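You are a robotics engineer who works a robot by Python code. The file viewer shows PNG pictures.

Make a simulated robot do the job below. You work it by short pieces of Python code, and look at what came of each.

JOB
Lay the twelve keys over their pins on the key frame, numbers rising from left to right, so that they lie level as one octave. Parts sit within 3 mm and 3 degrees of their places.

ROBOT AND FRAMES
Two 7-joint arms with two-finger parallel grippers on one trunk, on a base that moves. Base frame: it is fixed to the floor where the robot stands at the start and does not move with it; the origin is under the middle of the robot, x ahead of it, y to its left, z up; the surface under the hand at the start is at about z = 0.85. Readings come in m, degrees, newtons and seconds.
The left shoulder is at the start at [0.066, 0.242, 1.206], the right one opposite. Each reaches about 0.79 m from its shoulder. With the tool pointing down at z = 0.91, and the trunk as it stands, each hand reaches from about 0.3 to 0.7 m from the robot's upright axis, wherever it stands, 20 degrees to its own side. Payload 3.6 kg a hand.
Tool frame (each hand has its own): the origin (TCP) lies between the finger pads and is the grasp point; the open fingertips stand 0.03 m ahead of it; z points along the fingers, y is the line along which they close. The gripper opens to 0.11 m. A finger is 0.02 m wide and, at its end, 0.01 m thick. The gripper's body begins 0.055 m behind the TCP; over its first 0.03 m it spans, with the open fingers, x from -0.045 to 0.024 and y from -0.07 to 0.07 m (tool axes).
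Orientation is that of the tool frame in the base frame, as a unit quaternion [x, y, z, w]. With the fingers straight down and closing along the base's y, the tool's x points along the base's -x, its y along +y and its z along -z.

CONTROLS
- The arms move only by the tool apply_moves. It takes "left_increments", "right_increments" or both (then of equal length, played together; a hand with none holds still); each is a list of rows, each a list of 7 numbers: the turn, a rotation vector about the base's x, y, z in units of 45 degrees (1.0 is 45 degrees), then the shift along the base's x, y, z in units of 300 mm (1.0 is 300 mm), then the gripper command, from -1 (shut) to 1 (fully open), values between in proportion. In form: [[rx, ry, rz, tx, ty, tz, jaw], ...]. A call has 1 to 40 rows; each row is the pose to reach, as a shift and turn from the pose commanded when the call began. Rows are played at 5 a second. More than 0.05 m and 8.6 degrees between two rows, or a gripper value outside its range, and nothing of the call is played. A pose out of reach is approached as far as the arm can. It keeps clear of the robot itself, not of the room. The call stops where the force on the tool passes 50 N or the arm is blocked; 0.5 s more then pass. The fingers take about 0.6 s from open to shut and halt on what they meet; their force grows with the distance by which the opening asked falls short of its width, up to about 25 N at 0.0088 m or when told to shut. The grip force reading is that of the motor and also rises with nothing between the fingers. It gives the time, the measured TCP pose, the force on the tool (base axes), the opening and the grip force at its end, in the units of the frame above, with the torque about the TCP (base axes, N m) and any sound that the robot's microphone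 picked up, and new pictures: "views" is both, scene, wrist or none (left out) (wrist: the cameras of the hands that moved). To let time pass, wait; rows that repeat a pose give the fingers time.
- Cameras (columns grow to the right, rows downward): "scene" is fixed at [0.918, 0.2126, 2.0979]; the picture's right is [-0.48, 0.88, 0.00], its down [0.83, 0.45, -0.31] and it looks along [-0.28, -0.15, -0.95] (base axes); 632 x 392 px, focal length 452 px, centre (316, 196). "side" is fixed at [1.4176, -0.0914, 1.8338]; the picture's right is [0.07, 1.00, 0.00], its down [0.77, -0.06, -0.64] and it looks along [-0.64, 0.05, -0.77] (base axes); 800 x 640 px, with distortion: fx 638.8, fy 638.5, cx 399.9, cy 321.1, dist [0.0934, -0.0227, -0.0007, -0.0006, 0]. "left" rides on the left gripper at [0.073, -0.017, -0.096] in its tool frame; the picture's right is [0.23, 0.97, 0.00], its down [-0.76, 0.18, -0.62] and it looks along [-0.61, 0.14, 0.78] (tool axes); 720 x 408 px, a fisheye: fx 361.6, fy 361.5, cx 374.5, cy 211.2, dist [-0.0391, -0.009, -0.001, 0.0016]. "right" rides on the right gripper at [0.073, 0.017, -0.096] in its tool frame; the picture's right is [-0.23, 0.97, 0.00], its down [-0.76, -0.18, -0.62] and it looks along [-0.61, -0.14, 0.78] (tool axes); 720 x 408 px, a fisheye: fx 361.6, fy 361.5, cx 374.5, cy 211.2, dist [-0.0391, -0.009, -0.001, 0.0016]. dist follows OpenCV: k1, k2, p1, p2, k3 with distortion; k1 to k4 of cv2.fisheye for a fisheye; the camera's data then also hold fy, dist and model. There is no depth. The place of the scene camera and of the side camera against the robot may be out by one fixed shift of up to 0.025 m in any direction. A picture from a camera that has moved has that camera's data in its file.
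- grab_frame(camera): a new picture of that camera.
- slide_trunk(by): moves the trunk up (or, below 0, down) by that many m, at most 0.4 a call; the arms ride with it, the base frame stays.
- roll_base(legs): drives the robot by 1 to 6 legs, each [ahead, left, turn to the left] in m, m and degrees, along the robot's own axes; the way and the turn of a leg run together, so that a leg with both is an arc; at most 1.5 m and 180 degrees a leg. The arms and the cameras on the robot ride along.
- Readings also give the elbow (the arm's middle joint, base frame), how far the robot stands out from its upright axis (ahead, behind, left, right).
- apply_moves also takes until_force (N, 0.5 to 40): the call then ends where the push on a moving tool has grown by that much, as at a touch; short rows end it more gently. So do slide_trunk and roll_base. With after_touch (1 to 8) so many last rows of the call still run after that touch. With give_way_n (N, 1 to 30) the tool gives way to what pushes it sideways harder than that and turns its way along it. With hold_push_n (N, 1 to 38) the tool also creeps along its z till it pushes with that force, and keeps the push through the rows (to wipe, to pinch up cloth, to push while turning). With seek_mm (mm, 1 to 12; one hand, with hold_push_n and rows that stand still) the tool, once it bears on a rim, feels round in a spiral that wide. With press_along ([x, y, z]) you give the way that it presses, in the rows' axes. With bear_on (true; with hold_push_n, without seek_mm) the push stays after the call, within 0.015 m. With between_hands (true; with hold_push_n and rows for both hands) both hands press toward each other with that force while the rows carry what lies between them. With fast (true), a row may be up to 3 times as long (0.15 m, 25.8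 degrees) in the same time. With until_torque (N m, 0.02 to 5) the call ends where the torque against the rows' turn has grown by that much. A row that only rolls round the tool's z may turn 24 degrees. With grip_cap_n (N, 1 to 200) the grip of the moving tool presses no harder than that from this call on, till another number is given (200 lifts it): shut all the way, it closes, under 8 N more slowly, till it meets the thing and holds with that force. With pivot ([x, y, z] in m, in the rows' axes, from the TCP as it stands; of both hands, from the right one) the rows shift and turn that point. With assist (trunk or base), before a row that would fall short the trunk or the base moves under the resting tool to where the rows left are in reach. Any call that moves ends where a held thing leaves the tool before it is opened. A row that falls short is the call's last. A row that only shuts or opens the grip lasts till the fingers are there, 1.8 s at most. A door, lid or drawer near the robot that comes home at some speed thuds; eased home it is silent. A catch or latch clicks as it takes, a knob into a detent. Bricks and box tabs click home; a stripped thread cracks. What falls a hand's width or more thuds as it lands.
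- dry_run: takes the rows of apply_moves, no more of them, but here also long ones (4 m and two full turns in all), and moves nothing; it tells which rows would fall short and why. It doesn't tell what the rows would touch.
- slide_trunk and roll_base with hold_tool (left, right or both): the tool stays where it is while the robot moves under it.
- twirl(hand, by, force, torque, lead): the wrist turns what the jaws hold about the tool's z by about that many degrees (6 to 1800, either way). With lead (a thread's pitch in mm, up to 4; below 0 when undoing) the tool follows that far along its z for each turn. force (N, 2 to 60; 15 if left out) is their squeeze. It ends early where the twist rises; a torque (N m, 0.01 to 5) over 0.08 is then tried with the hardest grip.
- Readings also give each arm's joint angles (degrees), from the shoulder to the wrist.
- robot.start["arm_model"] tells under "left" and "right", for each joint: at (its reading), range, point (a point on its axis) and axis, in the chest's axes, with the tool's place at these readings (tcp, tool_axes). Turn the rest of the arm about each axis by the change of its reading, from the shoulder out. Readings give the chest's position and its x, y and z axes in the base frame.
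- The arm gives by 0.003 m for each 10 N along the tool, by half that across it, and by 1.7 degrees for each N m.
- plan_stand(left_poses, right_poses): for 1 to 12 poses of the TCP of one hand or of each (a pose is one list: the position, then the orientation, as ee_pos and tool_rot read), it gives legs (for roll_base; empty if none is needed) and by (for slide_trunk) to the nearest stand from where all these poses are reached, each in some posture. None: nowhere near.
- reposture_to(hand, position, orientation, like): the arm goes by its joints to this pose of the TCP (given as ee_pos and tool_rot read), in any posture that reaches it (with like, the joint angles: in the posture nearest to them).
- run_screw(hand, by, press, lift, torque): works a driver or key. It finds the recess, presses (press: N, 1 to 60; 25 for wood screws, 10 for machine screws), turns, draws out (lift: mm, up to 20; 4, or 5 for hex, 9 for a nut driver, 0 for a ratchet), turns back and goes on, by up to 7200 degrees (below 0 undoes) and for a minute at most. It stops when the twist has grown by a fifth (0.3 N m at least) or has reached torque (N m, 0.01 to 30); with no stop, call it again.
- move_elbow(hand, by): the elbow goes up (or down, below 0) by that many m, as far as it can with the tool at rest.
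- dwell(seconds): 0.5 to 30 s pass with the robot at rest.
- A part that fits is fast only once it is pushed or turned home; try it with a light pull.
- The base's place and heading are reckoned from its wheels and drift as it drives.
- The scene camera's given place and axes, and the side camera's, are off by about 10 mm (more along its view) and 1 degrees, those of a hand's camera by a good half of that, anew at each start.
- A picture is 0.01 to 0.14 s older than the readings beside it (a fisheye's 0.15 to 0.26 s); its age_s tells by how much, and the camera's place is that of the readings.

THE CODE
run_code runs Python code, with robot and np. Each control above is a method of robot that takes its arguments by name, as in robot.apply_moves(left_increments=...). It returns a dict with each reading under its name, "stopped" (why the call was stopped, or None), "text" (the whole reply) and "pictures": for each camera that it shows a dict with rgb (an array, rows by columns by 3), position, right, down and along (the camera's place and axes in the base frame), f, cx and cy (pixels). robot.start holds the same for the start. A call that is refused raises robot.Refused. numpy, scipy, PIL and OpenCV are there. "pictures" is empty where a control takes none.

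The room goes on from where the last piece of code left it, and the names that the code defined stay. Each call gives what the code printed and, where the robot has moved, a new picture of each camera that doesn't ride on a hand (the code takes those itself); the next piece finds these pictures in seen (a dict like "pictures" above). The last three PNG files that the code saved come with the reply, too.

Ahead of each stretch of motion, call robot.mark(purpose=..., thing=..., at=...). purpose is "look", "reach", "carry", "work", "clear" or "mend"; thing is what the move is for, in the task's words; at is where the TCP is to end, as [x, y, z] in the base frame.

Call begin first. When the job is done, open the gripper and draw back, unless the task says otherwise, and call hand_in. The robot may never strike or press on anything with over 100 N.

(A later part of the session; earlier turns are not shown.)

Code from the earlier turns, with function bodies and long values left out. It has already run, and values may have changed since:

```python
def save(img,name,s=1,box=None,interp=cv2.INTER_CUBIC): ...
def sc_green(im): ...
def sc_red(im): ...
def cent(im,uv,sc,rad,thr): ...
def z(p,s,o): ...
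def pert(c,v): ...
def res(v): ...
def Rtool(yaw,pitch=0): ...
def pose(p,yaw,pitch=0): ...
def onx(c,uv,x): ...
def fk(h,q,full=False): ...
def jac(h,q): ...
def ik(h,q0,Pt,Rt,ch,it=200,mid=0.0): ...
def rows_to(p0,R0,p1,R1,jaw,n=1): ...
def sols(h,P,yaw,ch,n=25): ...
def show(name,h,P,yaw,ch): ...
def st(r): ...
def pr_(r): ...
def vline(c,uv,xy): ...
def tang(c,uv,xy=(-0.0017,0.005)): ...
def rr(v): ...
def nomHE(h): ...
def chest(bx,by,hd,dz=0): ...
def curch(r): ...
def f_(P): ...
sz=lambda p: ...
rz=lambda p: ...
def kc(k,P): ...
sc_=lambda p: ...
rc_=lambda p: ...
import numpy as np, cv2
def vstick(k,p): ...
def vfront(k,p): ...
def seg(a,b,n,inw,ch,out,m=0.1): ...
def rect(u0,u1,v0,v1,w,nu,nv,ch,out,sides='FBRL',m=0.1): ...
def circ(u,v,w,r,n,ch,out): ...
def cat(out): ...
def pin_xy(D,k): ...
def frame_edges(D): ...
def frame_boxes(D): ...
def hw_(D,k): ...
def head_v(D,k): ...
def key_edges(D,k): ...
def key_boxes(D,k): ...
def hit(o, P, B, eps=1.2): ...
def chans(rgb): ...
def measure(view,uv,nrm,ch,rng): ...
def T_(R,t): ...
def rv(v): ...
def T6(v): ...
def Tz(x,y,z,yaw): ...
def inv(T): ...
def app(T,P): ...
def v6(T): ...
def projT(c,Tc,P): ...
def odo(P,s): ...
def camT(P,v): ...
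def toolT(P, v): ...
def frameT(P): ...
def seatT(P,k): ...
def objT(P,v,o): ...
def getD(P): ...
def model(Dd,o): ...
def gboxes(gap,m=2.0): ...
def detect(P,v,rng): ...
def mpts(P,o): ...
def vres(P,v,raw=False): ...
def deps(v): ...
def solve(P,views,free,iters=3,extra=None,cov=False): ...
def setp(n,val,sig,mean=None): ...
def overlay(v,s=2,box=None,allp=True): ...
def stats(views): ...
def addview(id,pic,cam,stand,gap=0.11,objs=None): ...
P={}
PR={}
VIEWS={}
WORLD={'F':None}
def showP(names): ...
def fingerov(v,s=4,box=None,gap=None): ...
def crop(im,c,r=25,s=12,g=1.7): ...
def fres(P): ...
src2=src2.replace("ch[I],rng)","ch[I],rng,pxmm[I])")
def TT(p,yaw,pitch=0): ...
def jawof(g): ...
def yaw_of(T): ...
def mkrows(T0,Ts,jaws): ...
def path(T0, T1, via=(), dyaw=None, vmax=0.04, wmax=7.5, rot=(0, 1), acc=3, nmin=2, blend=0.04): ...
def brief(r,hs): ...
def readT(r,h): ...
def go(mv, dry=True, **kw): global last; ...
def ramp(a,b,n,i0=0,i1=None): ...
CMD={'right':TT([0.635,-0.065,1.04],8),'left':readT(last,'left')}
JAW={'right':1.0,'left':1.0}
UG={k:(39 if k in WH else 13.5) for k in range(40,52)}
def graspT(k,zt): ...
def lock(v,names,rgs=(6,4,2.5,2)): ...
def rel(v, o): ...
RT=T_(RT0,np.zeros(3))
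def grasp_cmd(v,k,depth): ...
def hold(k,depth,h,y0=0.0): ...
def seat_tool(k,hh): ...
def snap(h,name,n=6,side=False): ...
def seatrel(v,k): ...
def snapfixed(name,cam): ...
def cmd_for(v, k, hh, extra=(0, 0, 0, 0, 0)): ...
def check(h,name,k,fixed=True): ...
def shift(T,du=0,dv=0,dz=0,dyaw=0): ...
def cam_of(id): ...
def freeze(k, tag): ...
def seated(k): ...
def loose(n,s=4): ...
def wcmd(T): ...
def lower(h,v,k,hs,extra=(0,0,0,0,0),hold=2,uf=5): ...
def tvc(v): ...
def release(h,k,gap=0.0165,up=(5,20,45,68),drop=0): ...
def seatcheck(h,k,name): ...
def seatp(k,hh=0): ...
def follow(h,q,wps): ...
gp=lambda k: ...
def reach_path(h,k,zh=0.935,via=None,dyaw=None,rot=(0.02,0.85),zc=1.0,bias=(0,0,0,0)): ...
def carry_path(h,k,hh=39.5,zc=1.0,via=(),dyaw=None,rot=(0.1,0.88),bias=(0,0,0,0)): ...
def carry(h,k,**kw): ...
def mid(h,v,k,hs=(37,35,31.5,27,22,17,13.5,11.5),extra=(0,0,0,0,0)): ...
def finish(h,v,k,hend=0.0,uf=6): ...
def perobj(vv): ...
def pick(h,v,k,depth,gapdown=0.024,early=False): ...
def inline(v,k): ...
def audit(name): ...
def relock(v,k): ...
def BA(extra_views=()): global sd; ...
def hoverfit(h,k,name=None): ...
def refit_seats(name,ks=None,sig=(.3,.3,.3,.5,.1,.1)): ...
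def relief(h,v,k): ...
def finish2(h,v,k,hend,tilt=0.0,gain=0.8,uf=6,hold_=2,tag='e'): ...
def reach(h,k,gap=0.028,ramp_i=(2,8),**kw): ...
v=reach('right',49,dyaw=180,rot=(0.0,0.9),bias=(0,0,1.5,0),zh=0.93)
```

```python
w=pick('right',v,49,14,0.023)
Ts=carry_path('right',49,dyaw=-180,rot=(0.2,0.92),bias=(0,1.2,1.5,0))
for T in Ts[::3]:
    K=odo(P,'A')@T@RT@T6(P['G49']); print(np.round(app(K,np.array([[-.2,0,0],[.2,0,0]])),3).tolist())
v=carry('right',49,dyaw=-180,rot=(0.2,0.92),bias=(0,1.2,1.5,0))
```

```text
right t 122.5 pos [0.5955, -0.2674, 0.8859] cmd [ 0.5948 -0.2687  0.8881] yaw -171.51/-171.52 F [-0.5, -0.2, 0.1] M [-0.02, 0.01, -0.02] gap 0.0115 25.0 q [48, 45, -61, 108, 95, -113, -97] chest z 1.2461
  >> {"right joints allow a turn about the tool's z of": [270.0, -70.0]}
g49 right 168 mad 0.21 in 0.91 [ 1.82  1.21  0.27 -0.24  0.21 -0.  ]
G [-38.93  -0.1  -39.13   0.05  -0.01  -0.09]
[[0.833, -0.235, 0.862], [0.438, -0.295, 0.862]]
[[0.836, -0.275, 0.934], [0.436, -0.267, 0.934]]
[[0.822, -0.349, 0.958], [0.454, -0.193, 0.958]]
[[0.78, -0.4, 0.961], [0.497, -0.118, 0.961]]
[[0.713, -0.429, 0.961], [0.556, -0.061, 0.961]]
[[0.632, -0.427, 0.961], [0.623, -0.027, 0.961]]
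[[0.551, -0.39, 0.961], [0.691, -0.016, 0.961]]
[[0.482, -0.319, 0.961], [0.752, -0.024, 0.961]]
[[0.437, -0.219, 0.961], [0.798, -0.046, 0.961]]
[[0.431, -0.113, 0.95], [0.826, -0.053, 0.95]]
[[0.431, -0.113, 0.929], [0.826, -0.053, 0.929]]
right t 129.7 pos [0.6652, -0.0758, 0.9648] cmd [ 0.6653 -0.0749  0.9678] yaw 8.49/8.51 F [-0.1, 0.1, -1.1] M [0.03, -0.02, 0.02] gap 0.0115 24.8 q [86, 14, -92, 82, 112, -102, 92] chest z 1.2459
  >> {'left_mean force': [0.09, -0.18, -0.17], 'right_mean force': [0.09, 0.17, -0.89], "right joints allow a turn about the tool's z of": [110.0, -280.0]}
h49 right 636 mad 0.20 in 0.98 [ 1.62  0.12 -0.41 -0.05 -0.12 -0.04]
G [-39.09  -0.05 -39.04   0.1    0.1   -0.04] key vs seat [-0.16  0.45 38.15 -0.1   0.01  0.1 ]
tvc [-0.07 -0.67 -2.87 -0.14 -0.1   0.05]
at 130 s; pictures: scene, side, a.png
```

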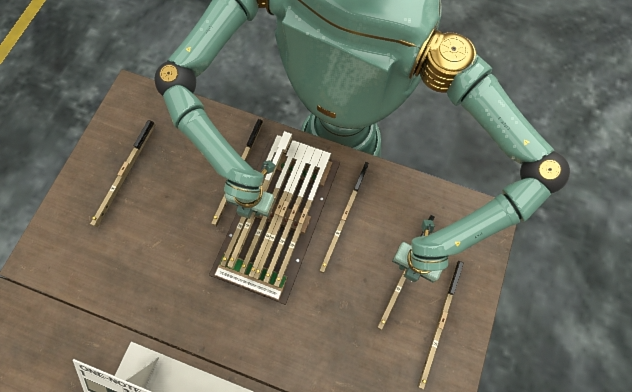

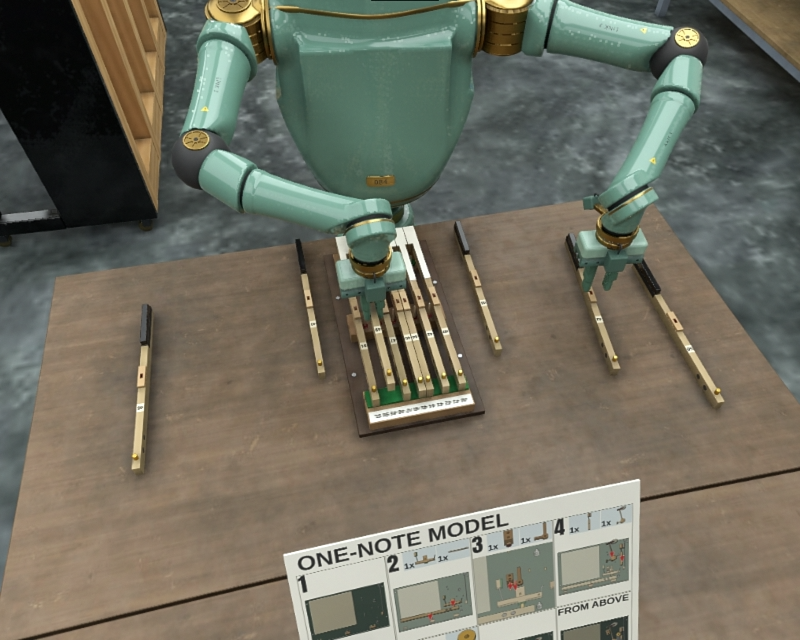

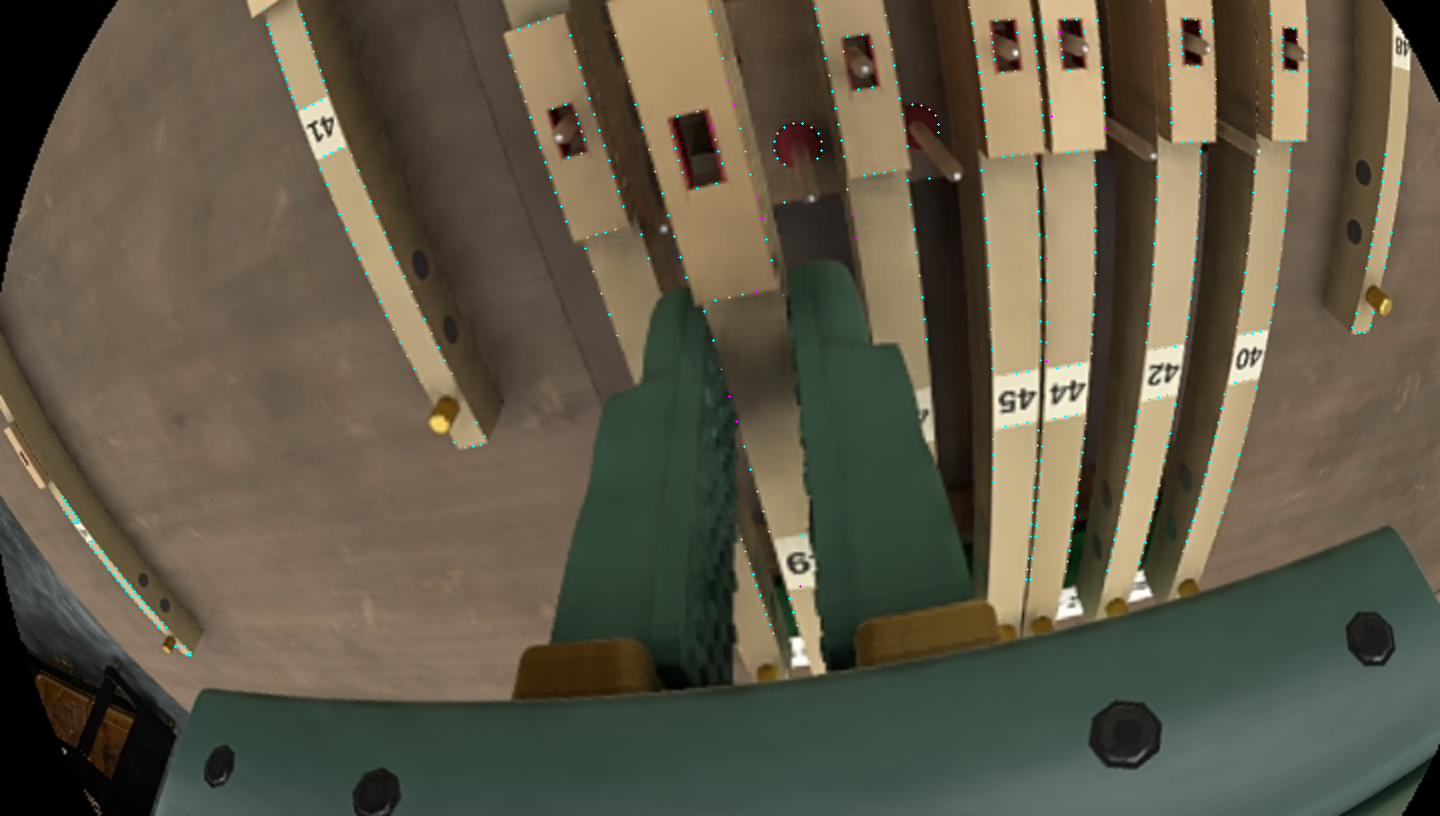

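```python
v=mid('right',v,49,hs=(36.5,34.5,31.5,29.5,28.5))
if inline(v,49): v=finish2('right',v,49,0.5,0.0)
```

```text
right t 131.3 pos [0.6672, -0.0755, 0.9556] cmd [ 0.6656 -0.0754  0.9581] yaw 8.49/8.41 F [-1.1, 0.7, -1.6] M [0.0, 0.1, 0.05] gap 0.0115 25.4 q [85, 14, -92, 82, 111, -101, 92] chest z 1.2459
  >> {'left_mean force': [0.2, 0.19, -0.23], 'right_mean force': [-0.66, 0.0, -1.16], "right joints allow a turn about the tool's z of": [110.0, -270.0]}
m49 right 599 mad 0.21 in 0.98 [ 0.75  0.94 -0.12 -0.01 -0.07 -0.02]
G [-39.01  -0.02 -39.16   0.14   0.02   0.01] key vs seat [ 0.54 -0.09 29.87 -0.02 -0.01  0.15]
tvc [ 0.44 -0.68 -1.43 -0.21 -0.03  0.15]
front mortise off -0.56
finish du -0.10 dv 0.00 yaw 0.15->0.03 dist 29.4
right t 134.3 pos [0.6665, -0.0762, 0.9262] cmd [ 0.6652 -0.0755  0.9287] yaw 8.38/8.29 F [-0.6, -0.4, 0.2] M [0.08, -0.14, -0.02] gap 0.0115 25.1 q [81, 13, -93, 80, 107, -98, 89] chest z 1.2459
  >> {'left_mean force': [-0.27, -0.03, -0.11], 'right_mean force': [-0.34, 0.69, -0.07], "right joints allow a turn about the tool's z of": [110.0, -260.0]}
e49 right 467 mad 0.25 in 0.95 [ 0.69  0.51 -0.18 -0.08 -0.06 -0.06]
G [-39.05  -0.   -39.07   0.13   0.05   0.  ] key vs seat [ 0.09 -0.19 -0.59 -0.01 -0.12  0.1 ]
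tvc [ 0.3  -0.8  -2.51 -0.2  -0.17  0.22]
at 134 s; pictures: scene, side, a.png
```

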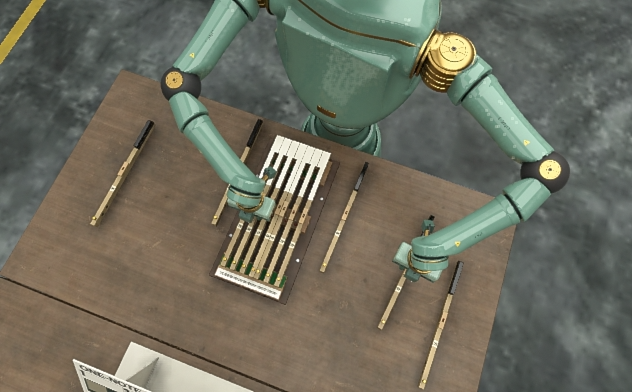

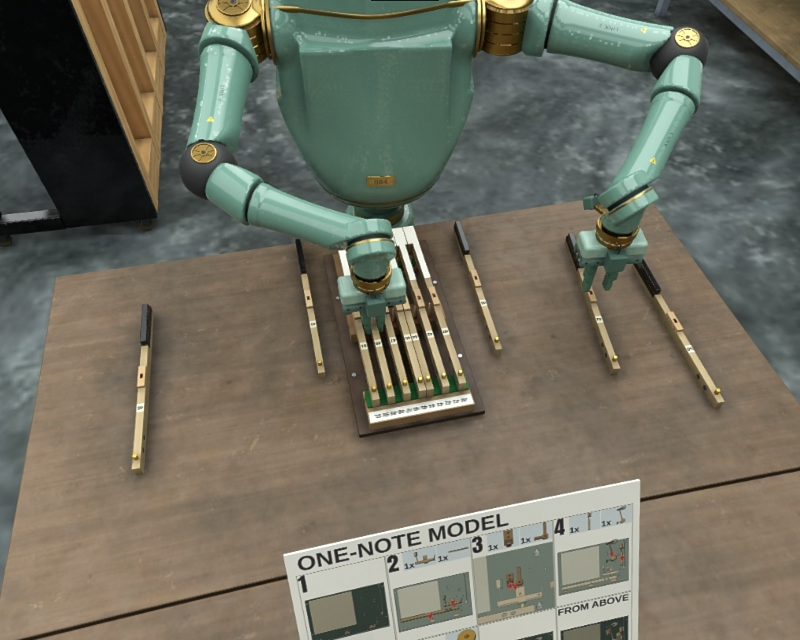

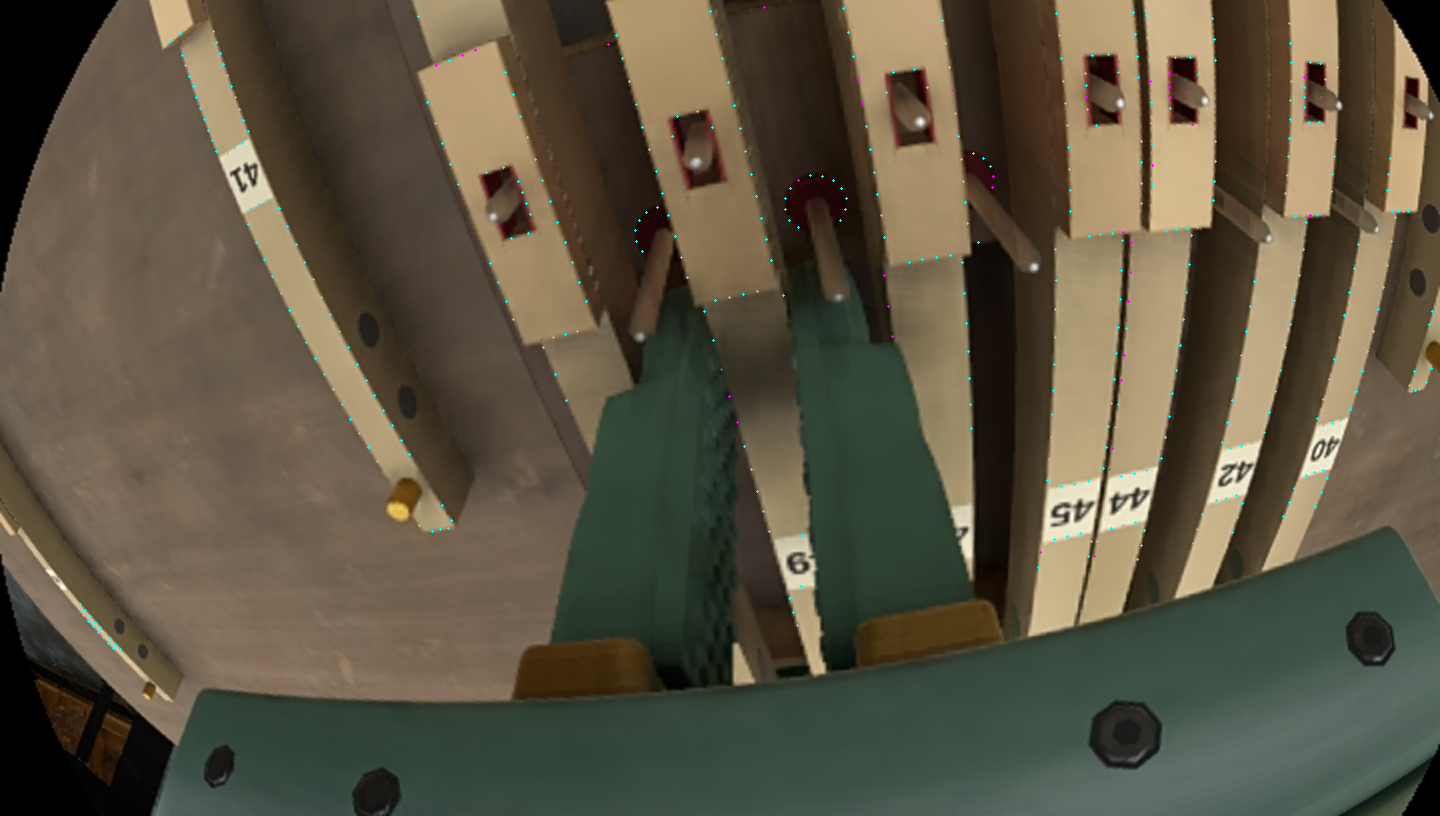

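```python
r=release('right',49,gap=0.0158); v=seatcheck('right',49,'s49'); refit_seats('s49'); audit('s49')
v=reach('right',41,bias=(0,0.5,1.5,0),zh=0.935)
```

```text
right t 135.9 pos [0.664, -0.0737, 0.995] cmd [ 0.6652 -0.0755  0.9967] yaw 8.38/8.29 F [-1.0, 0.5, 0.5] M [0.0, -0.03, 0.01] gap 0.0156 0.2 q [89, 15, -92, 84, 117, -104, 95] chest z 1.246
  >> {"right joints allow a turn about the tool's z of": [110.0, -290.0]}
s49 right 700 mad 0.22 in 0.89 [ 0.48 -4.84  6.48 -0.15 -0.08  0.04]
seated 49 [-0.01  0.07 -0.39  0.22 -0.02 -0.14]
40 [-0.22  0.16 -0.37 -0.15 -0.06  0.11]
42 [-0.31 -0.4  -0.36 -0.09  0.   -0.05]
44 [ 0.18  0.3  -0.95  0.21 -0.06 -0.01]
45 [-0.6   0.01  0.36 -0.12  0.14  0.07]
47 [-0.32  0.26 -0.45 -0.21 -0.06  0.21]
49 [-0.04 -0.09 -0.35  0.14 -0.06 -0.14]
51 [ 0.19 -0.32 -0.47 -0.11 -0.01 -0.14]
audit [('scene', 45, (157, 0.36))]
right t 138.0 pos [0.5786, -0.2009, 0.9341] cmd [ 0.5775 -0.1986  0.9365] yaw 9.06/8.77 F [-0.4, 0.9, -0.2] M [0.03, -0.02, -0.01] gap 0.0285 0.1 q [80, 41, -95, 114, 103, -98, 96] chest z 1.2468
  >> {'left_mean force': [-0.48, -0.21, -0.26], 'right_mean force': [0.24, -0.27, -0.27], "right joints allow a turn about the tool's z of": [80.0, -270.0]}
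-6 261 [ -9.61   1.74 -86.94   0.24   0.22  -0.32]
-3 334 [-13.63   1.76 -86.91   0.22   0.23  -0.3 ]
0 339 [-13.71   1.77 -86.9    0.22   0.25  -0.29]
3 340 [-13.73   1.77 -86.9    0.22   0.25  -0.29]
6 277 [-17.2    1.79 -86.88   0.23   0.25  -0.29]
r41 right 397 mad 0.30 in 0.90 [-0.34 -0.64 -1.77 -0.25  0.02 -0.02]
key in tool [-13.71   1.77 -86.9    0.22   0.25  -0.29] [-0.16 -1.87 -2.33 -0.22 -0.25  0.29]
audit [('side', 45, (158, 0.32)), ('scene', 45, (157, 0.36))]
at 138 s; pictures: scene, side, a.png
```

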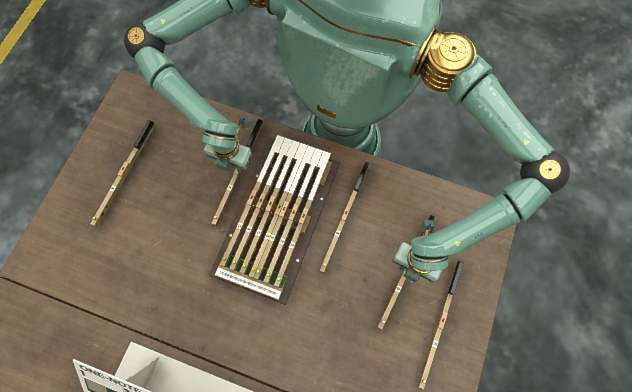

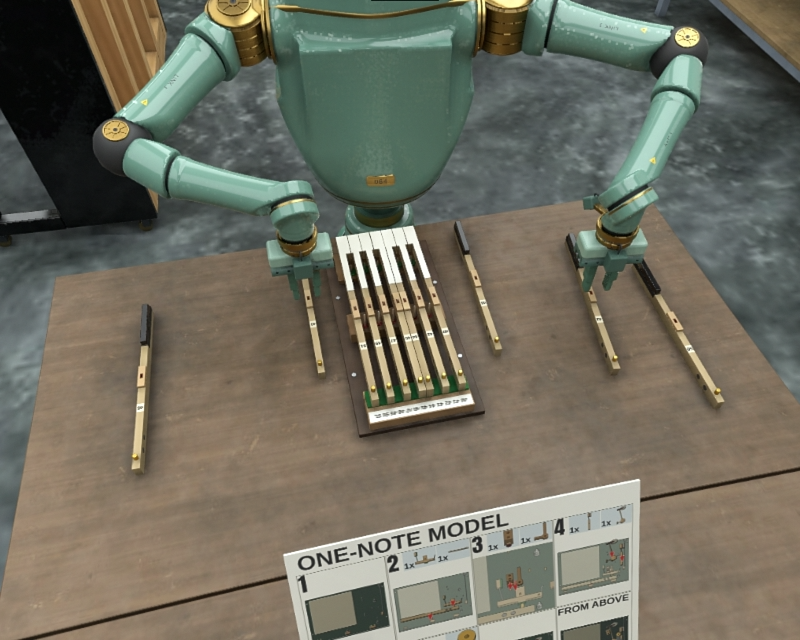

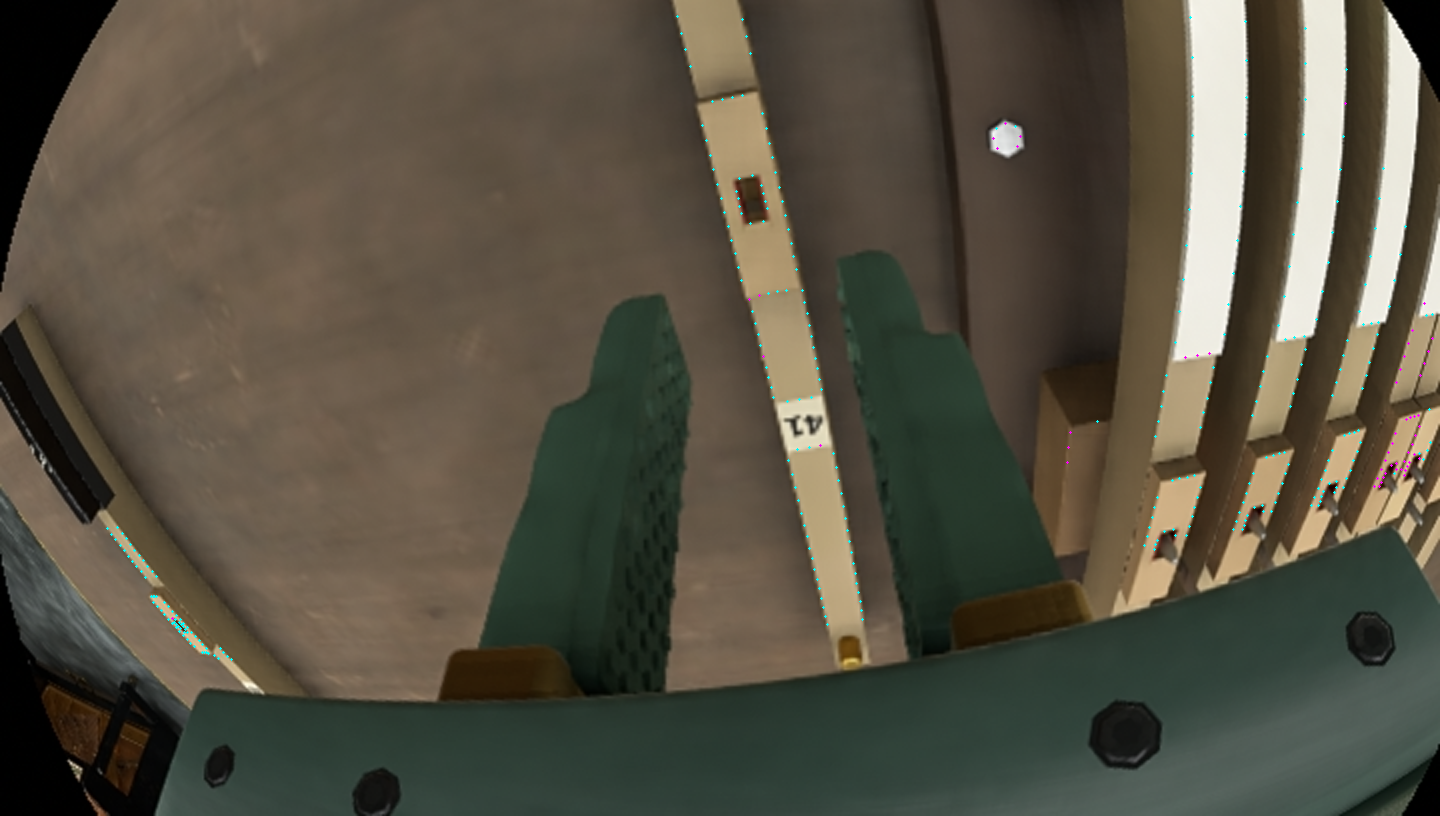

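```python
src2=src2.replace("""        I=np.where(ok)[0]
        for o2""","""        if o!='F' and v['objs'][o][0]!='t':
            for o2 in v['objs']:
                if o2 in('F',o) or abs(o2-o)>2 or v['objs'][o2][0]=='t': continue
                T21=inv(Ts[o2])@Ts[o]
                for px in (2.0,3.5):
                    q=app(T21,(p-inw*(px/pxmm)[:,None])*1e-3)*1000
                    for b in Bs[o2]: ok&=~((np.abs(inw[:,1])>0.5)&(ch!=1)&(q[:,0]>b[0])&(q[:,0]<b[1])&(q[:,1]>b[2])&(q[:,1]<b[3])&(np.abs(q[:,2]-b[5])<7))
        I=np.where(ok)[0]
        for o2""")
exec(src2)
def refit_multi(names):
    vs=[VIEWS[n+s] for n in names for s in('','side','scene') if n+s in VIEWS]
    ks=[k for k in WORLD if k!='F' and WORLD[k][0]=='s']
    for k in ks: PR['S%d'%k]=(np.array([0,0,-.35,0,0,0.]),np.array([.5,.4,1.0,.5,.5,.3]))
    fr=['N'+n for n in names]+['S%d'%k for k in ks]
    for it in range(2):
        for vv in vs: detect(P,vv,2.5 if vv['cam'] in('left','right') else 1.3)
        solve(P,vs,fr,3)
    stats([VIEWS[n] for n in names])
    for k in ks: print(k,np.round(P['S%d'%k],2))
for k in (44,45): P['S%d'%k]=np.array([0,0,-.35,0,0,0.])
refit_multi(['h49','m49','e49','r41'])
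print('key in tool',np.round(rel(v,41),2),tvc(v))
w=pick('right',v,41,3.5,0.022); save(overlay(w),'b.png')
```

```text
h49 right 600 mad 0.16 in 0.99 [ 1.56  0.04 -0.42 -0.07 -0.13 -0.01]
m49 right 575 mad 0.15 in 0.99 [ 0.71  0.88 -0.11 -0.01 -0.08 -0.  ]
e49 right 458 mad 0.15 in 0.98 [ 0.67  0.43 -0.16 -0.09 -0.07 -0.05]
r41 right 390 mad 0.22 in 0.97 [-0.26 -0.62 -1.74 -0.23  0.   -0.05]
40 [-0.27  0.21 -0.33  0.03 -0.03  0.14]
42 [-0.34 -0.41 -0.38 -0.14 -0.02 -0.05]
44 [ 0.07  0.18 -0.53  0.32 -0.05 -0.02]
45 [-0.42  0.27 -0.35  0.04 -0.09  0.04]
47 [-0.41  0.15 -0.43 -0.03 -0.04  0.15]
49 [-0.13 -0.38 -0.47 -0.49 -0.06 -0.12]
51 [ 0.18 -0.02 -0.74 -0.28  0.11  0.02]
key in tool [-13.69   1.76 -86.88   0.24   0.22  -0.31] [-0.14 -1.82 -2.36 -0.24 -0.22  0.31]
right t 139.7 pos [0.5765, -0.1973, 0.8994] cmd [ 0.5771 -0.1969  0.9001] yaw 8.38/8.46 F [1.1, 0.5, 1.0] M [-0.02, 0.01, 0.02] gap 0.0116 25.2 q [76, 39, -96, 111, 97, -95, 95] chest z 1.2467
  >> {"right joints allow a turn about the tool's z of": [80.0, -270.0]}
g41 right 143 mad 0.17 in 0.94 [-0.5  -0.04 -0.38 -0.18 -0.01  0.05]
G [-13.18  -0.11 -51.52  -0.17  -0.03   0.04]
at 140 s; pictures: scene, side, b.png
```

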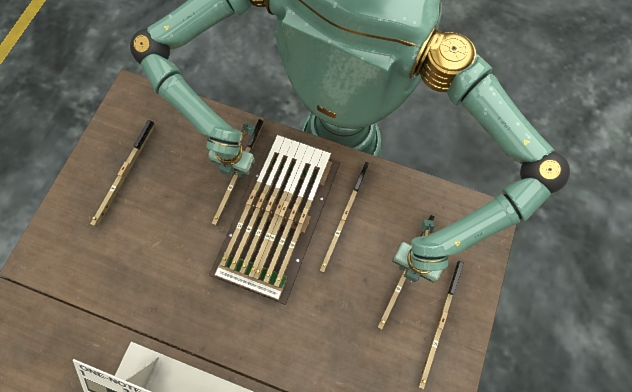

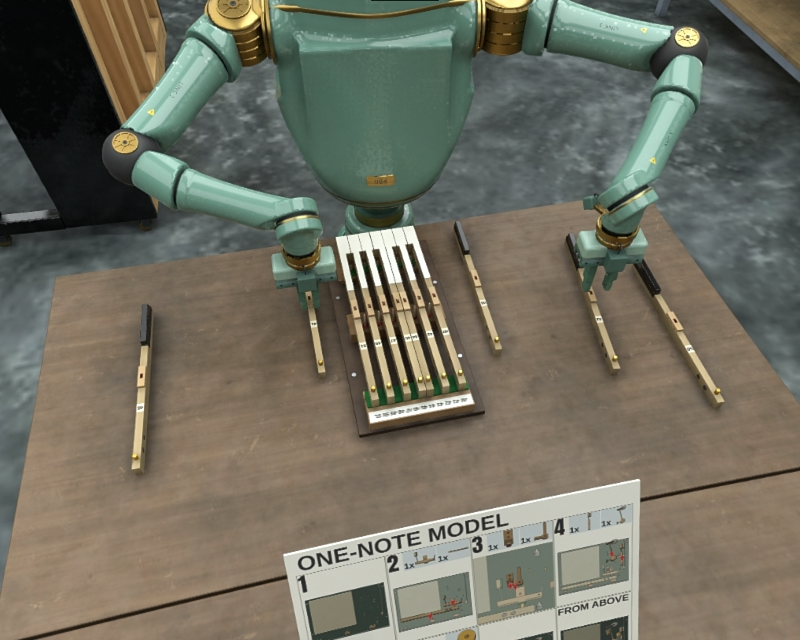

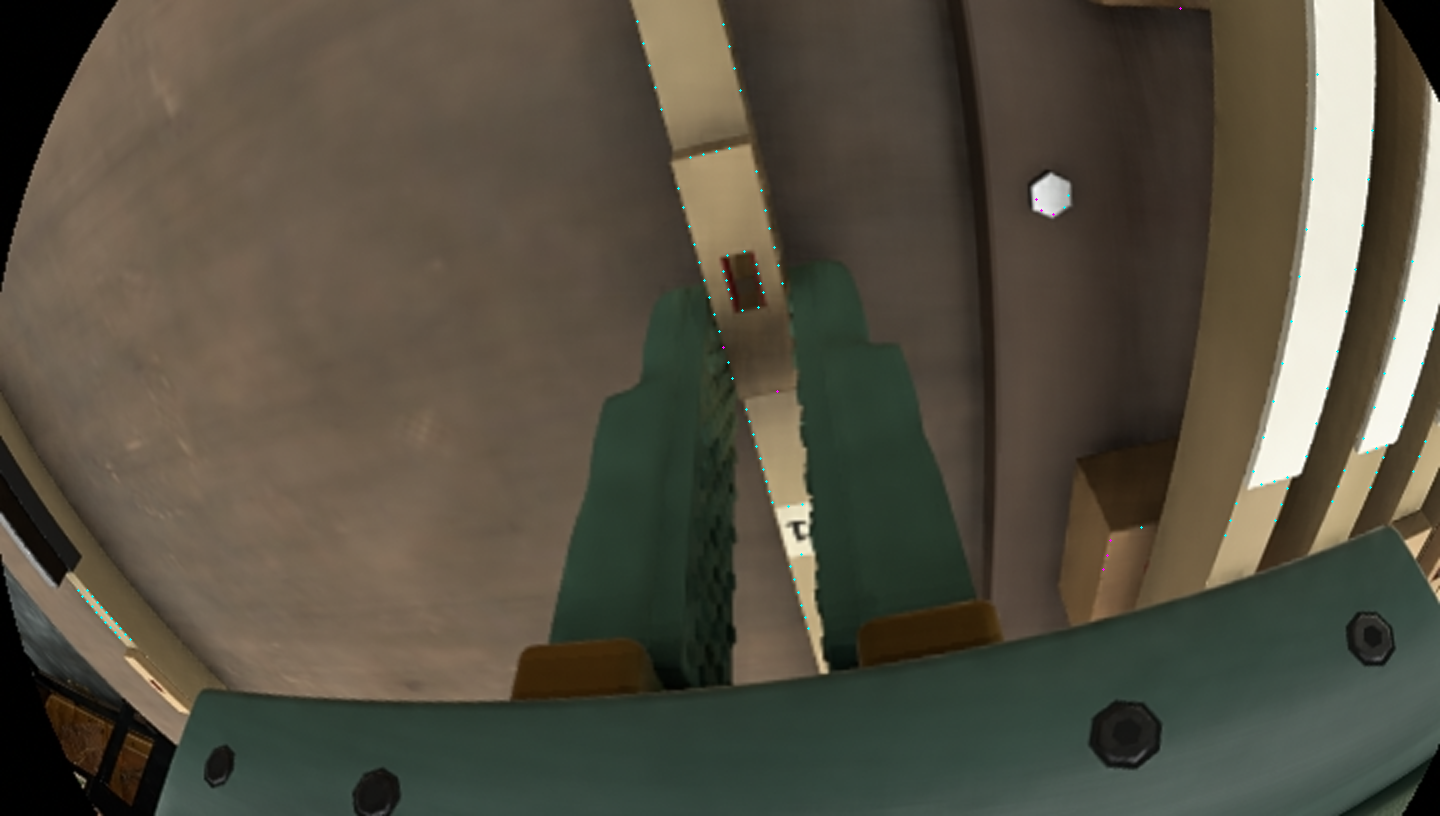

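```python
v=carry('right',41,zc=1.014,bias=(0,0.9,2.2,0)); audit('h41')
```

```text
right t 143.6 pos [0.6474, 0.0322, 0.9779] cmd [0.6456 0.0329 0.9808] yaw 8.49/8.37 F [0.5, 0.4, 0.3] M [-0.01, 0.0, -0.01] gap 0.0116 25.0 q [88, -4, -93, 69, 115, -102, 97] chest z 1.2449
  >> {'left_mean force': [0.11, 0.11, 0.1], 'right_mean force': [0.18, -0.05, -1.04], "right joints allow a turn about the tool's z of": [110.0, -280.0]}
h41 right 640 mad 0.30 in 0.88 [ 1.18  0.54  0.2  -0.02 -0.08  0.08]
G [-13.09   0.03 -51.76  -0.08   0.01   0.06] key vs seat [ 1.43  0.93 39.45  0.22  0.08  0.09]
tvc [ 1.38 -0.21 -2.02  0.13  0.04  0.07]
audit all as modelled
at 144 s; pictures: scene, side, a.png
```

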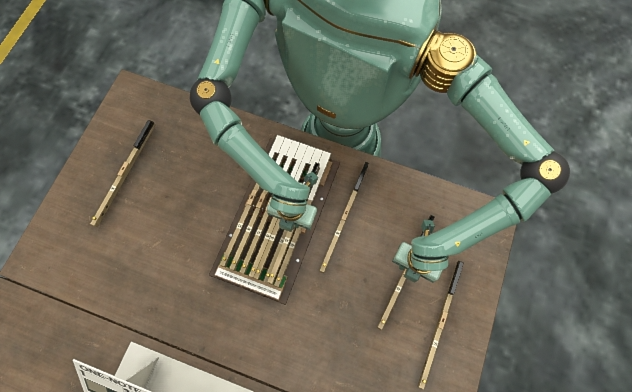

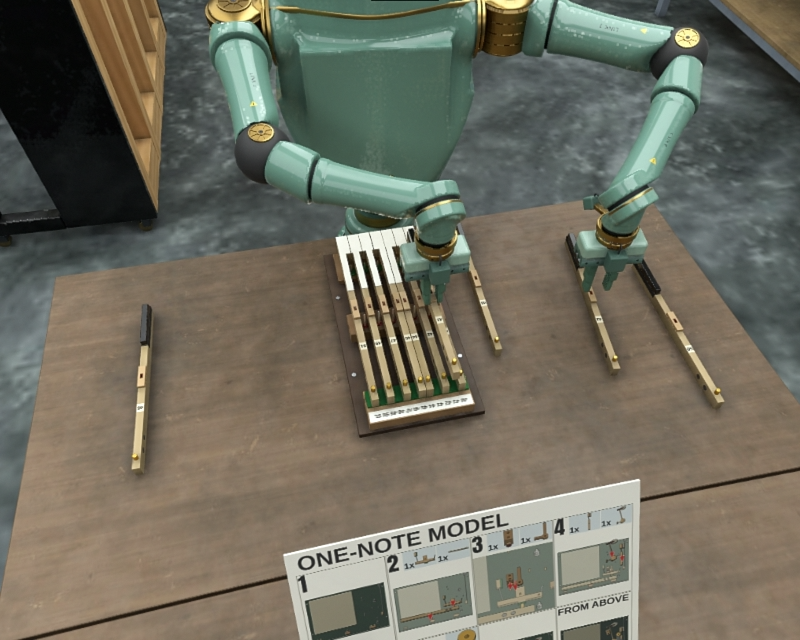

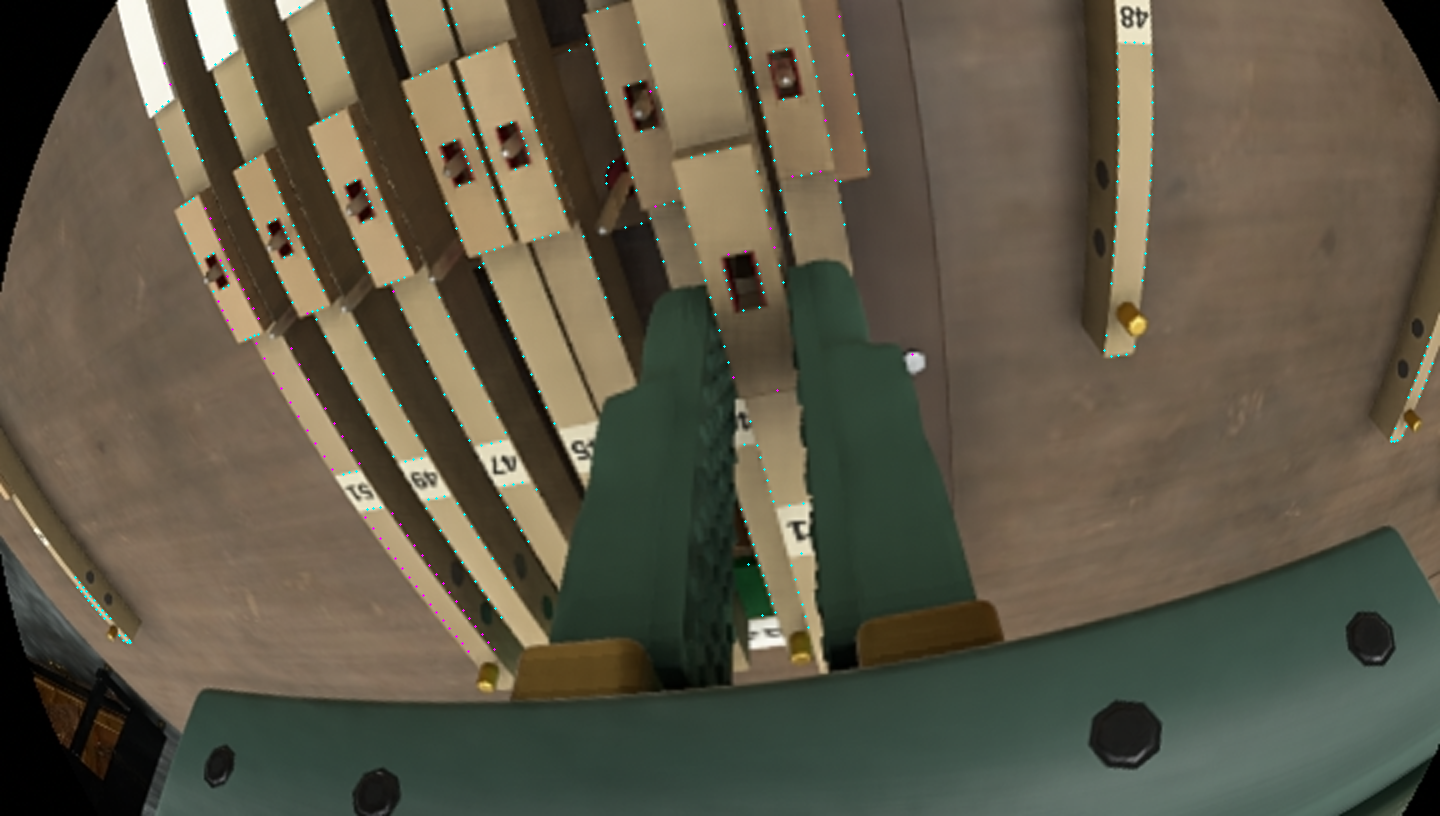

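```python
refit_multi(['r41','g41','h41']); print(np.round(seatrel(v,41),2),tvc(v))
v=mid('right',v,41,hs=(37.5,35.5,32.5,30,29),extra=(0.6,0.3,0,0,0))
```

```text
r41 right 390 mad 0.17 in 0.98 [-0.22 -0.38 -1.82 -0.16 -0.01 -0.05]
g41 right 144 mad 0.17 in 0.95 [-0.49  0.44 -0.44 -0.05 -0.    0.01]
h41 right 640 mad 0.13 in 0.98 [ 1.29  0.59  0.12 -0.01 -0.1   0.06]
40 [-0.35  0.26 -0.54  0.12 -0.    0.15]
42 [-0.34 -0.33 -0.47  0.02 -0.06 -0.07]
44 [-0.09  0.02 -0.36  0.07  0.03  0.03]
45 [-0.42  0.03 -0.4  -0.47 -0.03  0.03]
47 [-0.42  0.29 -0.39 -0.08 -0.02  0.2 ]
49 [-0.14 -0.28 -0.4  -0.27  0.   -0.13]
51 [ 0.14 -0.28 -0.37 -0.07  0.03 -0.18]
[ 1.39  0.98 39.53  0.19  0.1   0.09] [ 1.36 -0.14 -1.94  0.1   0.06  0.08]
right t 145.1 pos [0.6445, 0.0319, 0.968] cmd [0.6448 0.0322 0.9703] yaw 8.49/8.28 F [0.0, -0.2, -1.0] M [0.03, 0.0, -0.01] gap 0.0116 24.8 q [87, -4, -94, 69, 114, -101, 97] chest z 1.2449
  >> {'left_mean force': [0.04, 0.09, 0.01], 'right_mean force': [0.37, 0.89, -0.6], "right joints allow a turn about the tool's z of": [110.0, -270.0]}
m41 right 624 mad 0.14 in 0.98 [ 0.93  0.42 -0.06  0.02 -0.01  0.07]
G [-12.95  -0.   -52.02  -0.12   0.02   0.05] key vs seat [-0.48 -0.18 29.34 -0.27 -0.01  0.06]
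tvc [ 0.13 -0.35 -1.34 -0.14  0.04  0.15]
at 145 s; pictures: scene, side
```

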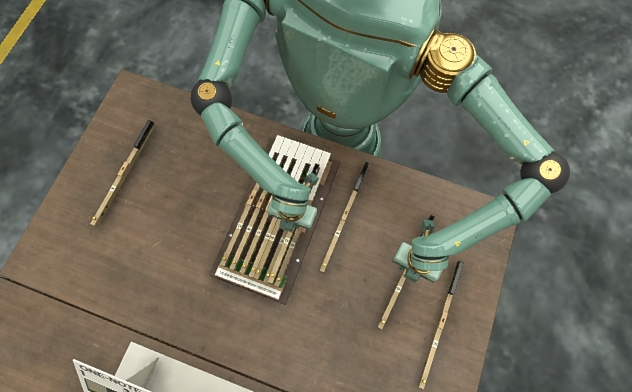

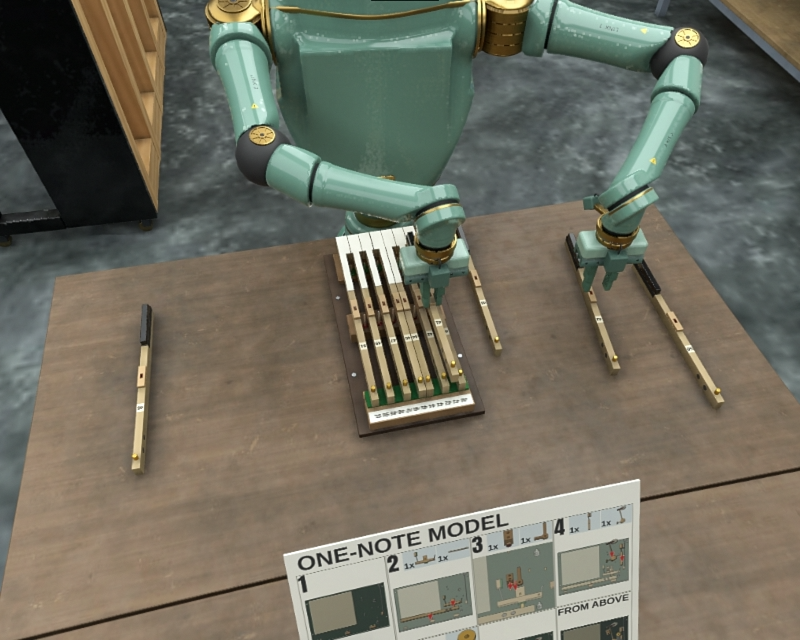

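```python
def hend_(k): return 23.6+1.6-(-P['G%d'%k][2]-30)
print(hend_(41))
v=finish2('right',v,41,hend_(41),0.0)
```

```text
3.1828979889990237
finish du 0.04 dv 0.24 yaw 0.06->0.00 dist 26.2
right t 147.9 pos [0.6461, 0.0325, 0.9417] cmd [0.6451 0.0325 0.9442] yaw 8.49/8.22 F [0.9, 0.5, 0.4] M [0.04, -0.02, -0.04] gap 0.0116 25.1 q [84, -4, -94, 67, 110, -99, 95] chest z 1.2449
  >> {'left_mean force': [0.09, 0.11, 0.09], 'right_mean force': [1.11, 0.86, 0.06], "right joints allow a turn about the tool's z of": [80.0, -270.0]}
e41 right 568 mad 0.15 in 0.98 [ 0.52  0.28 -0.19  0.01 -0.01 -0.02]
G [-12.93  -0.06 -51.94  -0.12  -0.17   0.03] key vs seat [-0.63 -0.29  2.8  -0.27 -0.26  0.04]
tvc [-0.39 -0.59 -1.79 -0.27 -0.03  0.2 ]
at 148 s; pictures: scene, side, a.png
```

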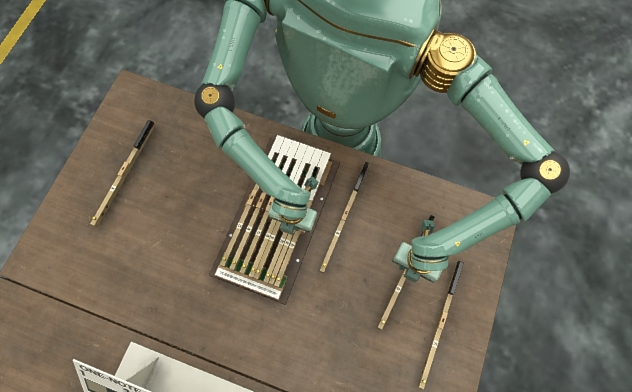

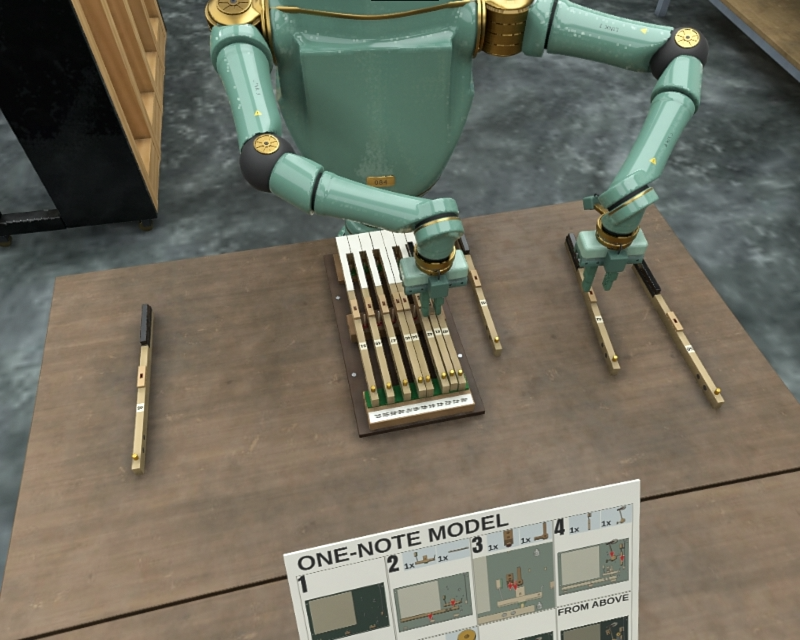

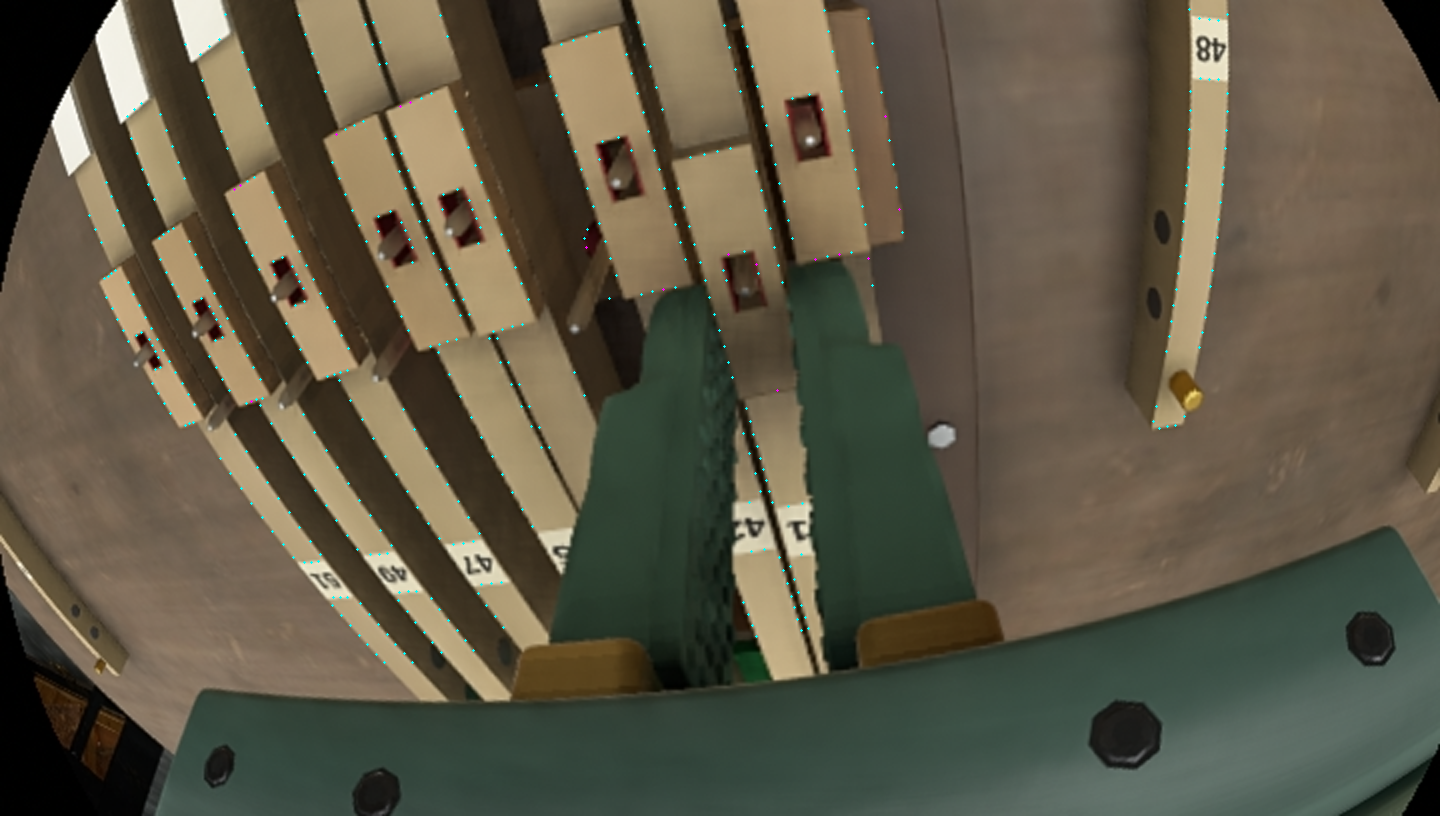

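```python
r=release('right',41,gap=0.016,up=(5,18,38,55)); v=seatcheck('right',41,'s41'); audit('s41')
assert abs(P['S41'][2])<1.5 and abs(P['S41'][4])<0.5
v=reach('right',46,bias=(0,1.5,2,0),zh=0.935)
```

```text
right t 149.8 pos [0.6472, 0.0314, 0.9982] cmd [0.6451 0.0325 0.9992] yaw 8.49/8.22 F [-0.2, -0.4, 0.4] M [-0.01, -0.02, 0.02] gap 0.0157 0.0 q [90, -3, -92, 70, 118, -104, 98] chest z 1.2449
  >> {"right joints allow a turn about the tool's z of": [100.0, -280.0]}
s41 right 710 mad 0.13 in 0.95 [-0.14 -1.7  -0.58 -0.11 -0.08  0.07]
seated 41 [-0.56 -0.07 -0.24 -0.24  0.06 -0.18]
audit [('side', 40, (72, 0.46))]
right t 153.7 pos [0.7423, -0.4867, 0.9341] cmd [ 0.7414 -0.4853  0.937 ] yaw 7.45/7.34 F [0.7, -0.4, 0.5] M [-0.02, 0.01, -0.01] gap 0.0275 0.1 q [77, 47, -78, 54, 110, -98, 29] chest z 1.2455
  >> {'left_mean force': [0.46, -0.08, 0.19], 'right_mean force': [0.37, 0.18, 0.09], "right joints allow a turn about the tool's z of": [140.0, -200.0]}
-6 83 [ -6.81  -0.02 -86.4   -0.13  -0.41  -0.06]
-3 108 [-12.48  -0.07 -86.97  -0.12  -0.23  -0.07]
0 108 [-12.48  -0.07 -86.98  -0.12  -0.23  -0.07]
3 83 [-17.4   -0.08 -86.99  -0.14  -0.11  -0.08]
6 81 [-17.41  -0.06 -87.05  -0.14  -0.11  -0.08]
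r46 right 109 mad 0.24 in 1.00 [ 0.04 -0.17 -0.32  0.03 -0.02 -0.01]
key in tool [-12.48  -0.07 -86.98  -0.12  -0.23  -0.07] [-0.67 -1.6  -2.87  0.12  0.23  0.07]
audit all as modelled
at 154 s; pictures: scene, side, a.png
```

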